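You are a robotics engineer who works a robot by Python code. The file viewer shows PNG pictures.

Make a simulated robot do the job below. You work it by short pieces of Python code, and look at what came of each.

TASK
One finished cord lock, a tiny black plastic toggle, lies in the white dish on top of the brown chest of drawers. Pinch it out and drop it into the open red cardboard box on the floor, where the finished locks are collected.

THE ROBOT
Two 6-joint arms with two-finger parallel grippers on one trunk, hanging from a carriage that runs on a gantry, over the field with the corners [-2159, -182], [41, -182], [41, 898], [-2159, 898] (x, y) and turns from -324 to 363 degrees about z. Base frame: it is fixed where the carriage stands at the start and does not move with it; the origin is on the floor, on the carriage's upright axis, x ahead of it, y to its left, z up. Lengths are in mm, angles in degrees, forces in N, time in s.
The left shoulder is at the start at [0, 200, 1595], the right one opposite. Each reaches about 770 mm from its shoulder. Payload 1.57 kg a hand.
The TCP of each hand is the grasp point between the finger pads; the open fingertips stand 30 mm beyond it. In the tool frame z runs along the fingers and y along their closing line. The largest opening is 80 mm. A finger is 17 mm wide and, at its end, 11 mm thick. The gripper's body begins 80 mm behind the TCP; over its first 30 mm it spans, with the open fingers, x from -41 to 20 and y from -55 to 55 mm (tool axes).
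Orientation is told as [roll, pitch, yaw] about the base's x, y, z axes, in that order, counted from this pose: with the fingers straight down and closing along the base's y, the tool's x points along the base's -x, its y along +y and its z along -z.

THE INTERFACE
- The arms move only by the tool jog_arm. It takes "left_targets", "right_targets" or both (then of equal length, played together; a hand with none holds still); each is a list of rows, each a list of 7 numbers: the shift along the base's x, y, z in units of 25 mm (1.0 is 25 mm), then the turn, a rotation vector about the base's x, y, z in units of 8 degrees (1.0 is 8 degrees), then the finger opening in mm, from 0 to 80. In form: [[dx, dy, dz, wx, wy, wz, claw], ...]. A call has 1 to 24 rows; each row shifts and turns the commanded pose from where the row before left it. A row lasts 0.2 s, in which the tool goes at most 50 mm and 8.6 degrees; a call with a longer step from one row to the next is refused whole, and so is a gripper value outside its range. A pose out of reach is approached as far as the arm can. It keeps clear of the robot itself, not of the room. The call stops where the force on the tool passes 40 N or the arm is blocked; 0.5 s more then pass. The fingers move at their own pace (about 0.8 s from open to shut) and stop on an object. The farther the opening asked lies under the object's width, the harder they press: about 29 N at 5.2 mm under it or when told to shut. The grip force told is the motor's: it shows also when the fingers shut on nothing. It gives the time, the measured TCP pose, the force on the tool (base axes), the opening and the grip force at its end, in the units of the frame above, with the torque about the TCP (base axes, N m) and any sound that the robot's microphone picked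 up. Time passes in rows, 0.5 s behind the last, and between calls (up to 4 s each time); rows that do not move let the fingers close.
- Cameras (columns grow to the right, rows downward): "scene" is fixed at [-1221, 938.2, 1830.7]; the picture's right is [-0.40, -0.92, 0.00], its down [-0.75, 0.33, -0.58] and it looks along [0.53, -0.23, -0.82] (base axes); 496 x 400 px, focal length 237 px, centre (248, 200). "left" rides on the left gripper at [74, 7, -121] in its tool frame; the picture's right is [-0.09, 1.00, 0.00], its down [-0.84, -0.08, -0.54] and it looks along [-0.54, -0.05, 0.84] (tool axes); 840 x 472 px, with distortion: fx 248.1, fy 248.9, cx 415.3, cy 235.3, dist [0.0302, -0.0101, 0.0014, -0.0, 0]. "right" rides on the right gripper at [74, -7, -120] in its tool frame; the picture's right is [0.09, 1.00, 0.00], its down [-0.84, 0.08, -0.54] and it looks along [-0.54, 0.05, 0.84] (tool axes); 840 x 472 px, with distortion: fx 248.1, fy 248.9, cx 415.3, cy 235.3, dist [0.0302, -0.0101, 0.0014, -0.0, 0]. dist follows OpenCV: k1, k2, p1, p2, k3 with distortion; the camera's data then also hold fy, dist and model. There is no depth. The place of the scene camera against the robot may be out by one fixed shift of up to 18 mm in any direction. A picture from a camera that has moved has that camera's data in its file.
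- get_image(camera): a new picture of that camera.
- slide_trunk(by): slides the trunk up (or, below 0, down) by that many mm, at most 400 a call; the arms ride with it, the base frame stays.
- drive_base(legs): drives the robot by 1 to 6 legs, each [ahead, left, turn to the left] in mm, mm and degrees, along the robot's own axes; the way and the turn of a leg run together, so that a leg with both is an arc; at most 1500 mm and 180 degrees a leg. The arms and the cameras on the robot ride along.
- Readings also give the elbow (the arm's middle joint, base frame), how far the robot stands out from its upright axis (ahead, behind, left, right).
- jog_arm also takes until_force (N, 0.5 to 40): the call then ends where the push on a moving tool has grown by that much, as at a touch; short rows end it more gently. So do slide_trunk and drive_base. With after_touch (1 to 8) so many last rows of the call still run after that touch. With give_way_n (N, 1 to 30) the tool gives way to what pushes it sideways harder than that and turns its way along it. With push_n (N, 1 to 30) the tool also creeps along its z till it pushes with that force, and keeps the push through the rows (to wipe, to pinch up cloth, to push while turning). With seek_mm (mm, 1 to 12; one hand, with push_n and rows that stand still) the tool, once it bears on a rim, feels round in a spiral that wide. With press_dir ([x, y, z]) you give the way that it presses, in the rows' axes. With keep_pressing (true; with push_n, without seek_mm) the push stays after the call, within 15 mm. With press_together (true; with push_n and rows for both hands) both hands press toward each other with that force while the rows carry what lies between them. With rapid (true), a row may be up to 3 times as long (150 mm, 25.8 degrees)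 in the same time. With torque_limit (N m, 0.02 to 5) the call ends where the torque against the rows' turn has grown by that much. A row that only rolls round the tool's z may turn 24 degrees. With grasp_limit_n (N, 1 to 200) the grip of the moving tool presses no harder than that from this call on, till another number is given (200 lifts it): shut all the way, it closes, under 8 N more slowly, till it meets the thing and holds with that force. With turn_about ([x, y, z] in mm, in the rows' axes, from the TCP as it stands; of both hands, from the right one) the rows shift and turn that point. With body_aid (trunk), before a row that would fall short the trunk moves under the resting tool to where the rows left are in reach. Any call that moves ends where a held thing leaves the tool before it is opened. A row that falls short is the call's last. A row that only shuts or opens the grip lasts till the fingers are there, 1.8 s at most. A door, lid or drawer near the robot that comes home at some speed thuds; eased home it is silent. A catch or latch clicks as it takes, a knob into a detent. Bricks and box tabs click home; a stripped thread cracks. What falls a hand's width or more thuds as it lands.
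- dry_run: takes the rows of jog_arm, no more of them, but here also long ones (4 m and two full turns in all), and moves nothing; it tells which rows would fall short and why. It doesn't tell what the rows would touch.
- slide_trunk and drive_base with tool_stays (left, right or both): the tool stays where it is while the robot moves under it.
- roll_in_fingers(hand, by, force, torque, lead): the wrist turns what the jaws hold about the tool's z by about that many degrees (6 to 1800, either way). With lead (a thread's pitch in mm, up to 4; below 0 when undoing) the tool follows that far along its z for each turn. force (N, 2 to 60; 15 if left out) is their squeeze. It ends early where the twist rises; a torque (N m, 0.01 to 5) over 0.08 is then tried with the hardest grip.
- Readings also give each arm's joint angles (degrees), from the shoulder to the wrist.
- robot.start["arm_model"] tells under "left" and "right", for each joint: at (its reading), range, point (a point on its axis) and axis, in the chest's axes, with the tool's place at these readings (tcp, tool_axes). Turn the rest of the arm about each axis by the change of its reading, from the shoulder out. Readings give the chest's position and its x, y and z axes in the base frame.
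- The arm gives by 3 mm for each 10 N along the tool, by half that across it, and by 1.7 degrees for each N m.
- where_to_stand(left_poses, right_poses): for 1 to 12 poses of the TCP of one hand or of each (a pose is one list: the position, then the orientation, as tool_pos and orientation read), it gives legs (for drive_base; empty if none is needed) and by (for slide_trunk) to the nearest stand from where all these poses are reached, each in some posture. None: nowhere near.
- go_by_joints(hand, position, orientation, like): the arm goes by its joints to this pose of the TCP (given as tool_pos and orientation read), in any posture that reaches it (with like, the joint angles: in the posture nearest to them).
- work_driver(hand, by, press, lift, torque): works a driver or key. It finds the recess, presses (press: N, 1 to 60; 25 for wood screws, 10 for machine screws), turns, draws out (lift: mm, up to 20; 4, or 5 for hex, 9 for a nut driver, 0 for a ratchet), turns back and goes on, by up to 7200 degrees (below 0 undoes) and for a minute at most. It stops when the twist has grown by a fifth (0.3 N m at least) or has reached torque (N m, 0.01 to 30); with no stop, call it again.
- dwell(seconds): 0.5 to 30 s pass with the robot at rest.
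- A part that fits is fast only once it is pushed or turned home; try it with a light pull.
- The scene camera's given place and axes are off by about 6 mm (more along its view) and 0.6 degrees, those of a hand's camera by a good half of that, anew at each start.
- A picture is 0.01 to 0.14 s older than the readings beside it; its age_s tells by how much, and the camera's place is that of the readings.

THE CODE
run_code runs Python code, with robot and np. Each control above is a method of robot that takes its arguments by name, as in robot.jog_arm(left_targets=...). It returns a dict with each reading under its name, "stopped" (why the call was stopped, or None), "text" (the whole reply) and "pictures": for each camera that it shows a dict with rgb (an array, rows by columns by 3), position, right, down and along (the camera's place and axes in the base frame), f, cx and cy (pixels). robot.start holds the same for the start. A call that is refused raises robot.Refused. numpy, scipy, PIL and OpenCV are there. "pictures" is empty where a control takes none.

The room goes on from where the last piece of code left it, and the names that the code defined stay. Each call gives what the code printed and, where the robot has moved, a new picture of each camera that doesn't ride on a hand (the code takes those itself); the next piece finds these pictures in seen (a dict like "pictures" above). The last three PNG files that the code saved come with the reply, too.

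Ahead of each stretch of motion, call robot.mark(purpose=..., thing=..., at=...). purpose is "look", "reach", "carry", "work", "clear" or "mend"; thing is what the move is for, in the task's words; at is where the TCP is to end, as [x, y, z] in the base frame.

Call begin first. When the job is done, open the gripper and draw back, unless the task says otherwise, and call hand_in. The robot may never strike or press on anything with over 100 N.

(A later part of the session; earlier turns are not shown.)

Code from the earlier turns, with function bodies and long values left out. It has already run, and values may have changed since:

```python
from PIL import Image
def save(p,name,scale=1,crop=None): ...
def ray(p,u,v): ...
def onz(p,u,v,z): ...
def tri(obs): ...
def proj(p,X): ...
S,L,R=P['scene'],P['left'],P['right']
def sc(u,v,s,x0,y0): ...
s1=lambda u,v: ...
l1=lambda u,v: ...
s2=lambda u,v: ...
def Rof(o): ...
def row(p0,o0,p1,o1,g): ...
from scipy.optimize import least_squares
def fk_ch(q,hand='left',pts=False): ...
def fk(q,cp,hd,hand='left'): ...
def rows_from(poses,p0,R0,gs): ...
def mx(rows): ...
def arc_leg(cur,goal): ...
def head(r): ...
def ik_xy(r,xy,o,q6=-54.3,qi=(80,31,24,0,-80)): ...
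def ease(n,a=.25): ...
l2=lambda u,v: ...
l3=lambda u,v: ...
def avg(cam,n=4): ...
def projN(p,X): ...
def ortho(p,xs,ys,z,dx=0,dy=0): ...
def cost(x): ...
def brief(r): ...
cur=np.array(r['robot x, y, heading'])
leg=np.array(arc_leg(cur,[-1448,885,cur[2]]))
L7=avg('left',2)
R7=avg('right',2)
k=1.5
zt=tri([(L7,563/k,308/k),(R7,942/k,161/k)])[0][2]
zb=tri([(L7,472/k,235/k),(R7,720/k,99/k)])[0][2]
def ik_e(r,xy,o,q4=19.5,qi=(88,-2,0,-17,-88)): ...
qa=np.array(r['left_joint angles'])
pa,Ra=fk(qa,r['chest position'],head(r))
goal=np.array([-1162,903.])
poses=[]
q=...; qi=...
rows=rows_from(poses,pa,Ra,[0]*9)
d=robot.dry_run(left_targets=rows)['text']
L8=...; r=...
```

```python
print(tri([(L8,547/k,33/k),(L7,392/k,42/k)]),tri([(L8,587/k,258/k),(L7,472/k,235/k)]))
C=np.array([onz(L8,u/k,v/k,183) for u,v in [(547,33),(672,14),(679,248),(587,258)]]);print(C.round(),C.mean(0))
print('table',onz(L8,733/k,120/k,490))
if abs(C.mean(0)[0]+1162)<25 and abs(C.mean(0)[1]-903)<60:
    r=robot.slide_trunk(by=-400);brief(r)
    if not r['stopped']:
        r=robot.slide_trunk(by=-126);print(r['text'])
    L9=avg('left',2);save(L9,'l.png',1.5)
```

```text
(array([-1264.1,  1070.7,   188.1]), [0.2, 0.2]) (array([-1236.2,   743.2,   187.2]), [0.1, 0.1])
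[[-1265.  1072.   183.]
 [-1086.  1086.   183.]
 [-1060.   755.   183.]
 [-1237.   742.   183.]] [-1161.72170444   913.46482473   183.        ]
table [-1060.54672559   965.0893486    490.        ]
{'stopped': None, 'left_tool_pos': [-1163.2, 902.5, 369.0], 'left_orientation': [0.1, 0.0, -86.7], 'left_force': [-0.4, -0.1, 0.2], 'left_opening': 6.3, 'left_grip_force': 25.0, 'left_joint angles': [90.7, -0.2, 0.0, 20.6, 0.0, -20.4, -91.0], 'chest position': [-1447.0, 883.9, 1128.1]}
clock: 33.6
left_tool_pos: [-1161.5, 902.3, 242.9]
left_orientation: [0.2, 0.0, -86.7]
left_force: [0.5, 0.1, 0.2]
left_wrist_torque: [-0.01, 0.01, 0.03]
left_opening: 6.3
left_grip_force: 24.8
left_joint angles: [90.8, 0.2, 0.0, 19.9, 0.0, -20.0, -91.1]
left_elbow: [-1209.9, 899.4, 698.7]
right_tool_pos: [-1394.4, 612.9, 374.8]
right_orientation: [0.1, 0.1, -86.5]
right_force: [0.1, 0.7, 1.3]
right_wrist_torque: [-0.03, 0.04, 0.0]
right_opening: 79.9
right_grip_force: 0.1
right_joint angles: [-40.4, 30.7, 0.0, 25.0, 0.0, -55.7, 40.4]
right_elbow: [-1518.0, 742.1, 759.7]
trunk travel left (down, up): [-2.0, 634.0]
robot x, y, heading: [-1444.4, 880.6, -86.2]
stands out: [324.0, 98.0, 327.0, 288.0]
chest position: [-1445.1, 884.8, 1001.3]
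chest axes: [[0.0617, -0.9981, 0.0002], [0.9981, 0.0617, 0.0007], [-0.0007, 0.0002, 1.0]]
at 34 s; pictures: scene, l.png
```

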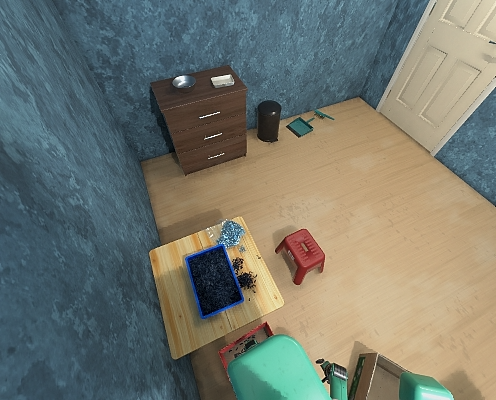

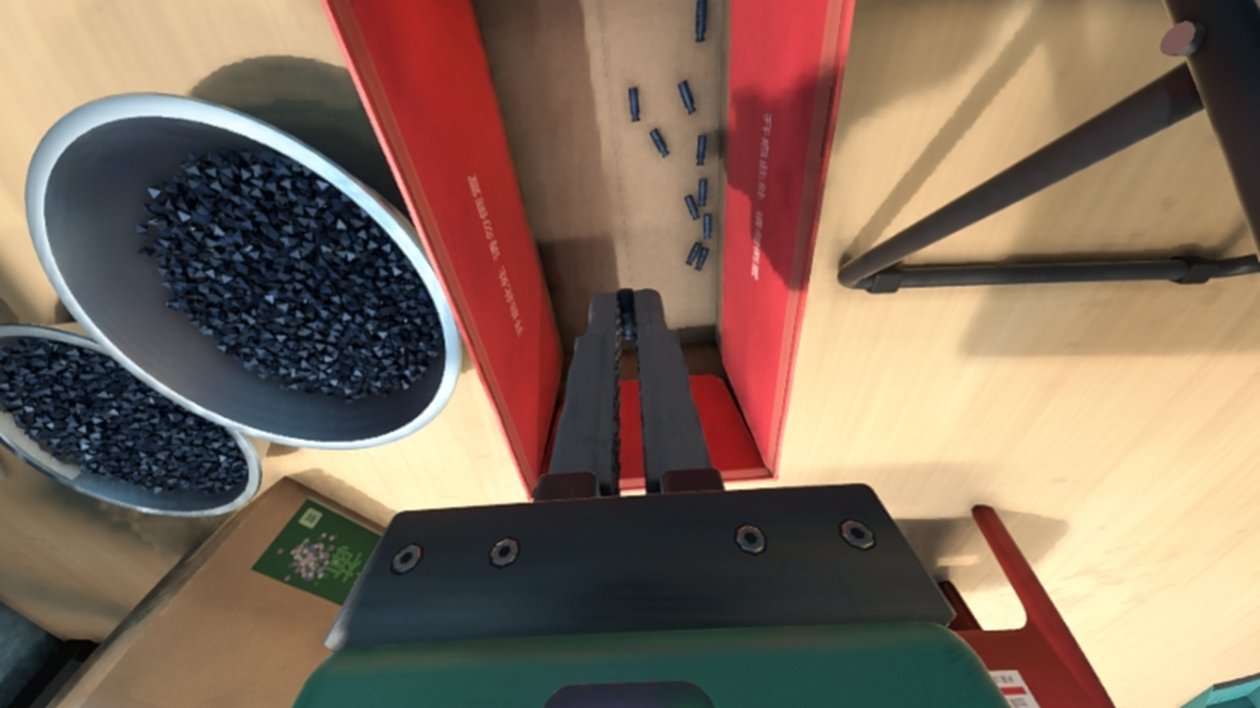

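```python
robot.mark(purpose='clear',thing='cord lock in the red cardboard box',at=[-1162,902,243])
r=robot.jog_arm(left_targets=[[0,0,0,0,0,0,40]]);print(r['text'])
L10=avg('left',2);save(L10,'l.png',1.5)
im=Image.new('RGB',(1440,1080))
for i,p in enumerate((L9,L10)):
    im.paste(Image.fromarray(np.asarray(p['rgb']).astype(np.uint8)).crop((320,0,500,270)).resize((720,1080),Image.BICUBIC),(720*i,0))
im.save('c.png')
```

```text
clock: 34.4
left_tool_pos: [-1164.3, 903.6, 241.8]
left_orientation: [0.1, 0.0, -86.7]
left_force: [0.3, -0.1, -0.2]
left_mean force: [0.08, -0.19, -0.37]
left_wrist_torque: [-0.01, -0.02, -0.02]
left_opening: 40.4
left_grip_force: 0.1
left_joint angles: [91.1, -0.4, 0.0, 21.1, 0.0, -20.6, -91.4]
left_elbow: [-1217.7, 899.2, 698.4]
right_tool_pos: [-1396.4, 613.1, 372.5]
right_orientation: [0.0, 0.1, -86.5]
right_force: [0.0, 0.5, -0.1]
right_mean force: [0.06, -0.11, -0.06]
right_wrist_torque: [0.0, -0.02, -0.03]
right_opening: 79.9
right_grip_force: 0.1
right_joint angles: [-40.4, 30.6, 0.0, 25.1, 0.0, -55.7, 40.4]
right_elbow: [-1518.7, 738.8, 760.2]
left joints allow a turn about the tool's z of: [80.0, -260.0]
trunk travel left (down, up): [-2.0, 634.0]
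robot x, y, heading: [-1444.5, 880.6, -86.2]
stands out: [324.0, 99.0, 324.0, 289.0]
chest position: [-1447.0, 884.9, 1002.2]
chest axes: [[0.0617, -0.9981, 0.0], [0.9981, 0.0617, 0.0], [0.0, 0.0, 1.0]]
heard: thud
at 34 s; pictures: scene, l.png, c.png
```

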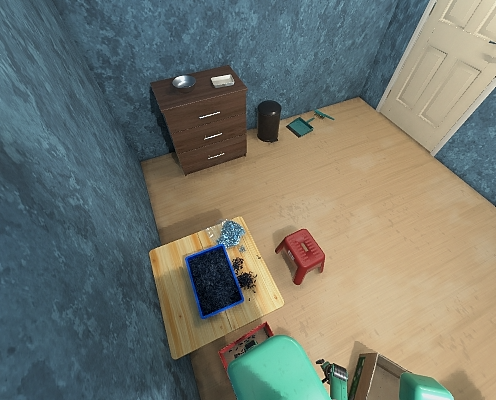

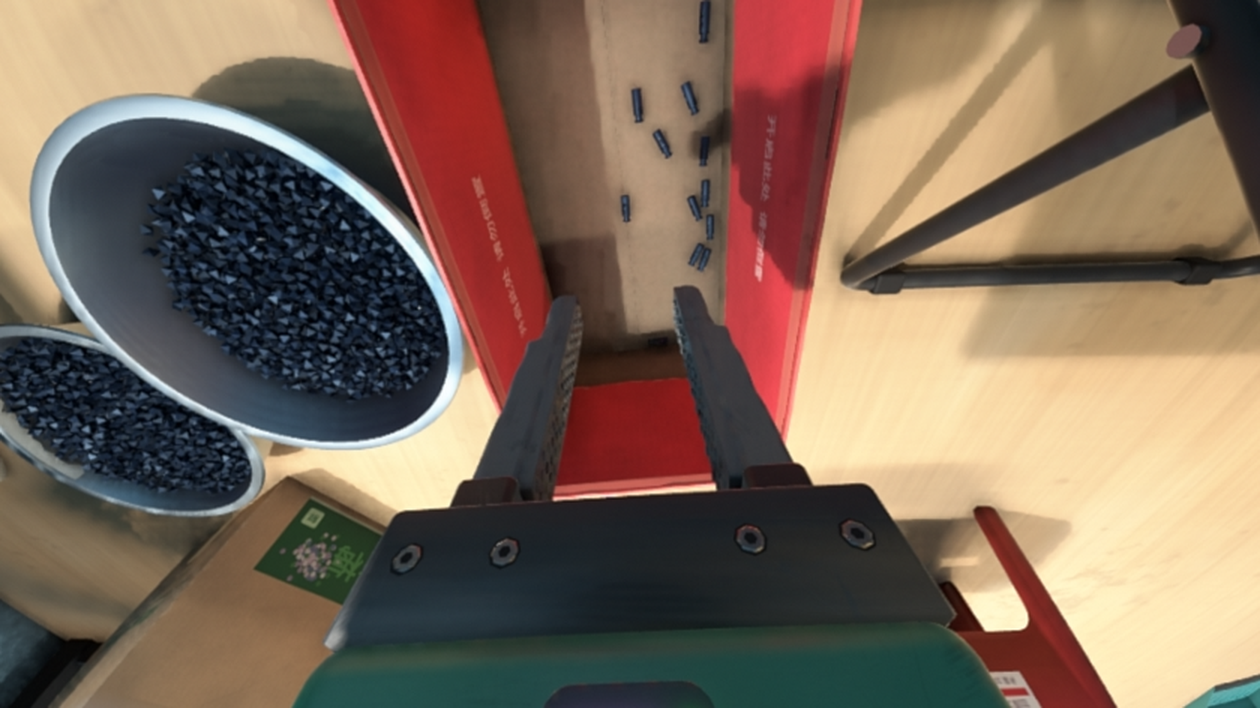

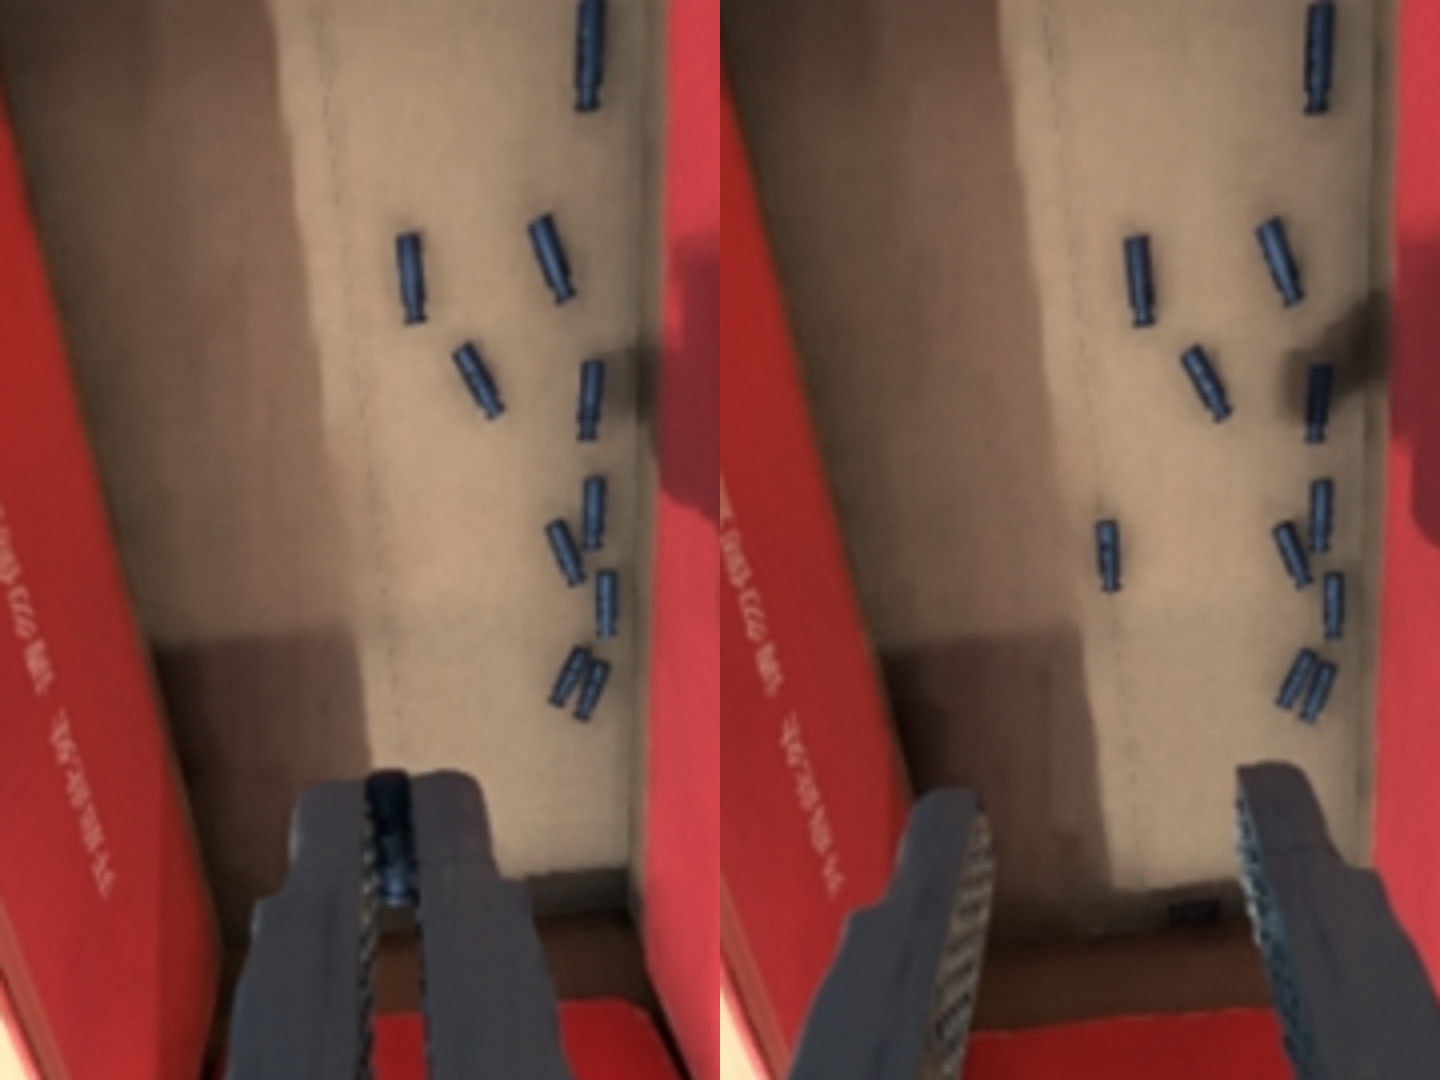

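```python
robot.mark(purpose='clear',thing='red cardboard box',at=[-1163,903,582])
r=robot.slide_trunk(by=340);brief(r)
L11=avg('left',2);save(L11,'l.png',1.5)
```

```text
{'stopped': None, 'left_tool_pos': [-1163.6, 903.2, 582.2], 'left_orientation': [0.1, 0.0, -86.7], 'left_force': [0.3, 0.0, -0.3], 'left_opening': 40.4, 'left_grip_force': 0.0, 'left_joint angles': [90.7, 0.0, 0.0, 20.2, 0.0, -20.1, -91.0], 'chest position': [-1446.7, 885.7, 1343.4]}
at 39 s; pictures: scene, l.png
```

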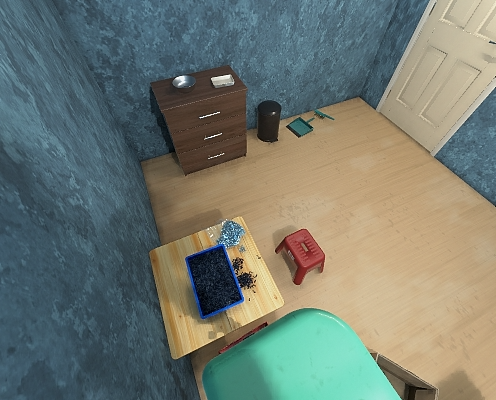

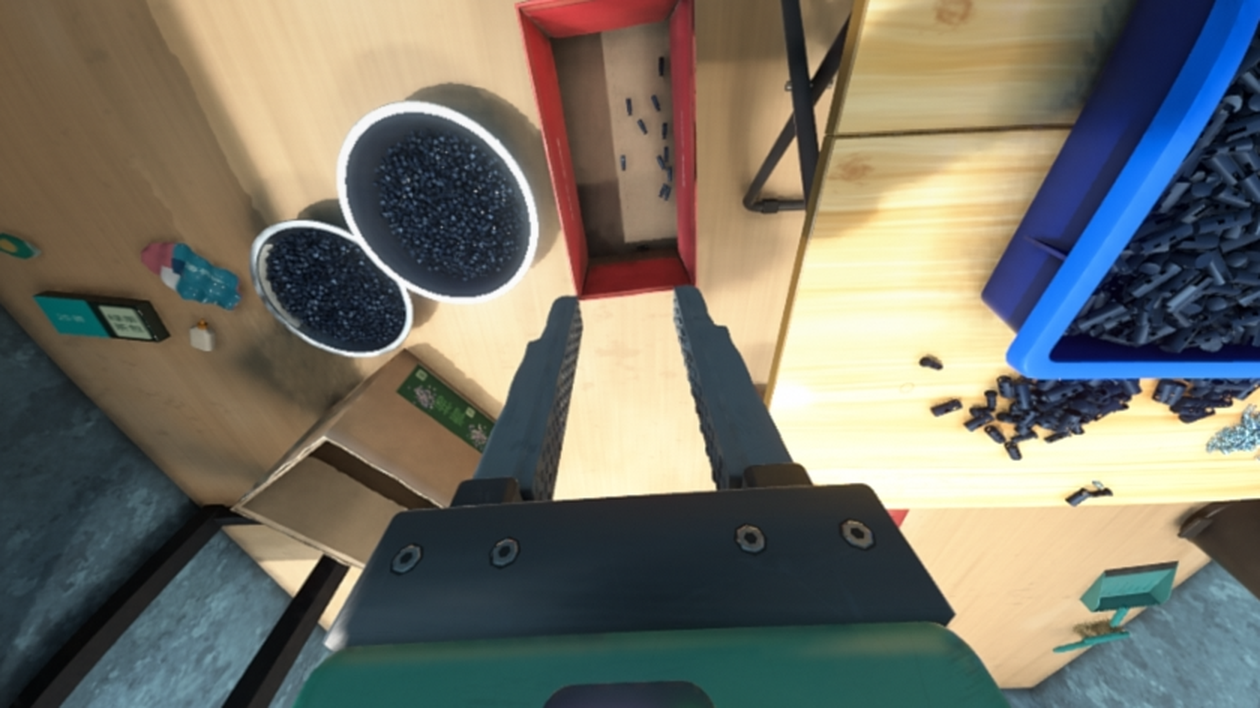

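Request:
hand_in()

```text
Handed in.
```

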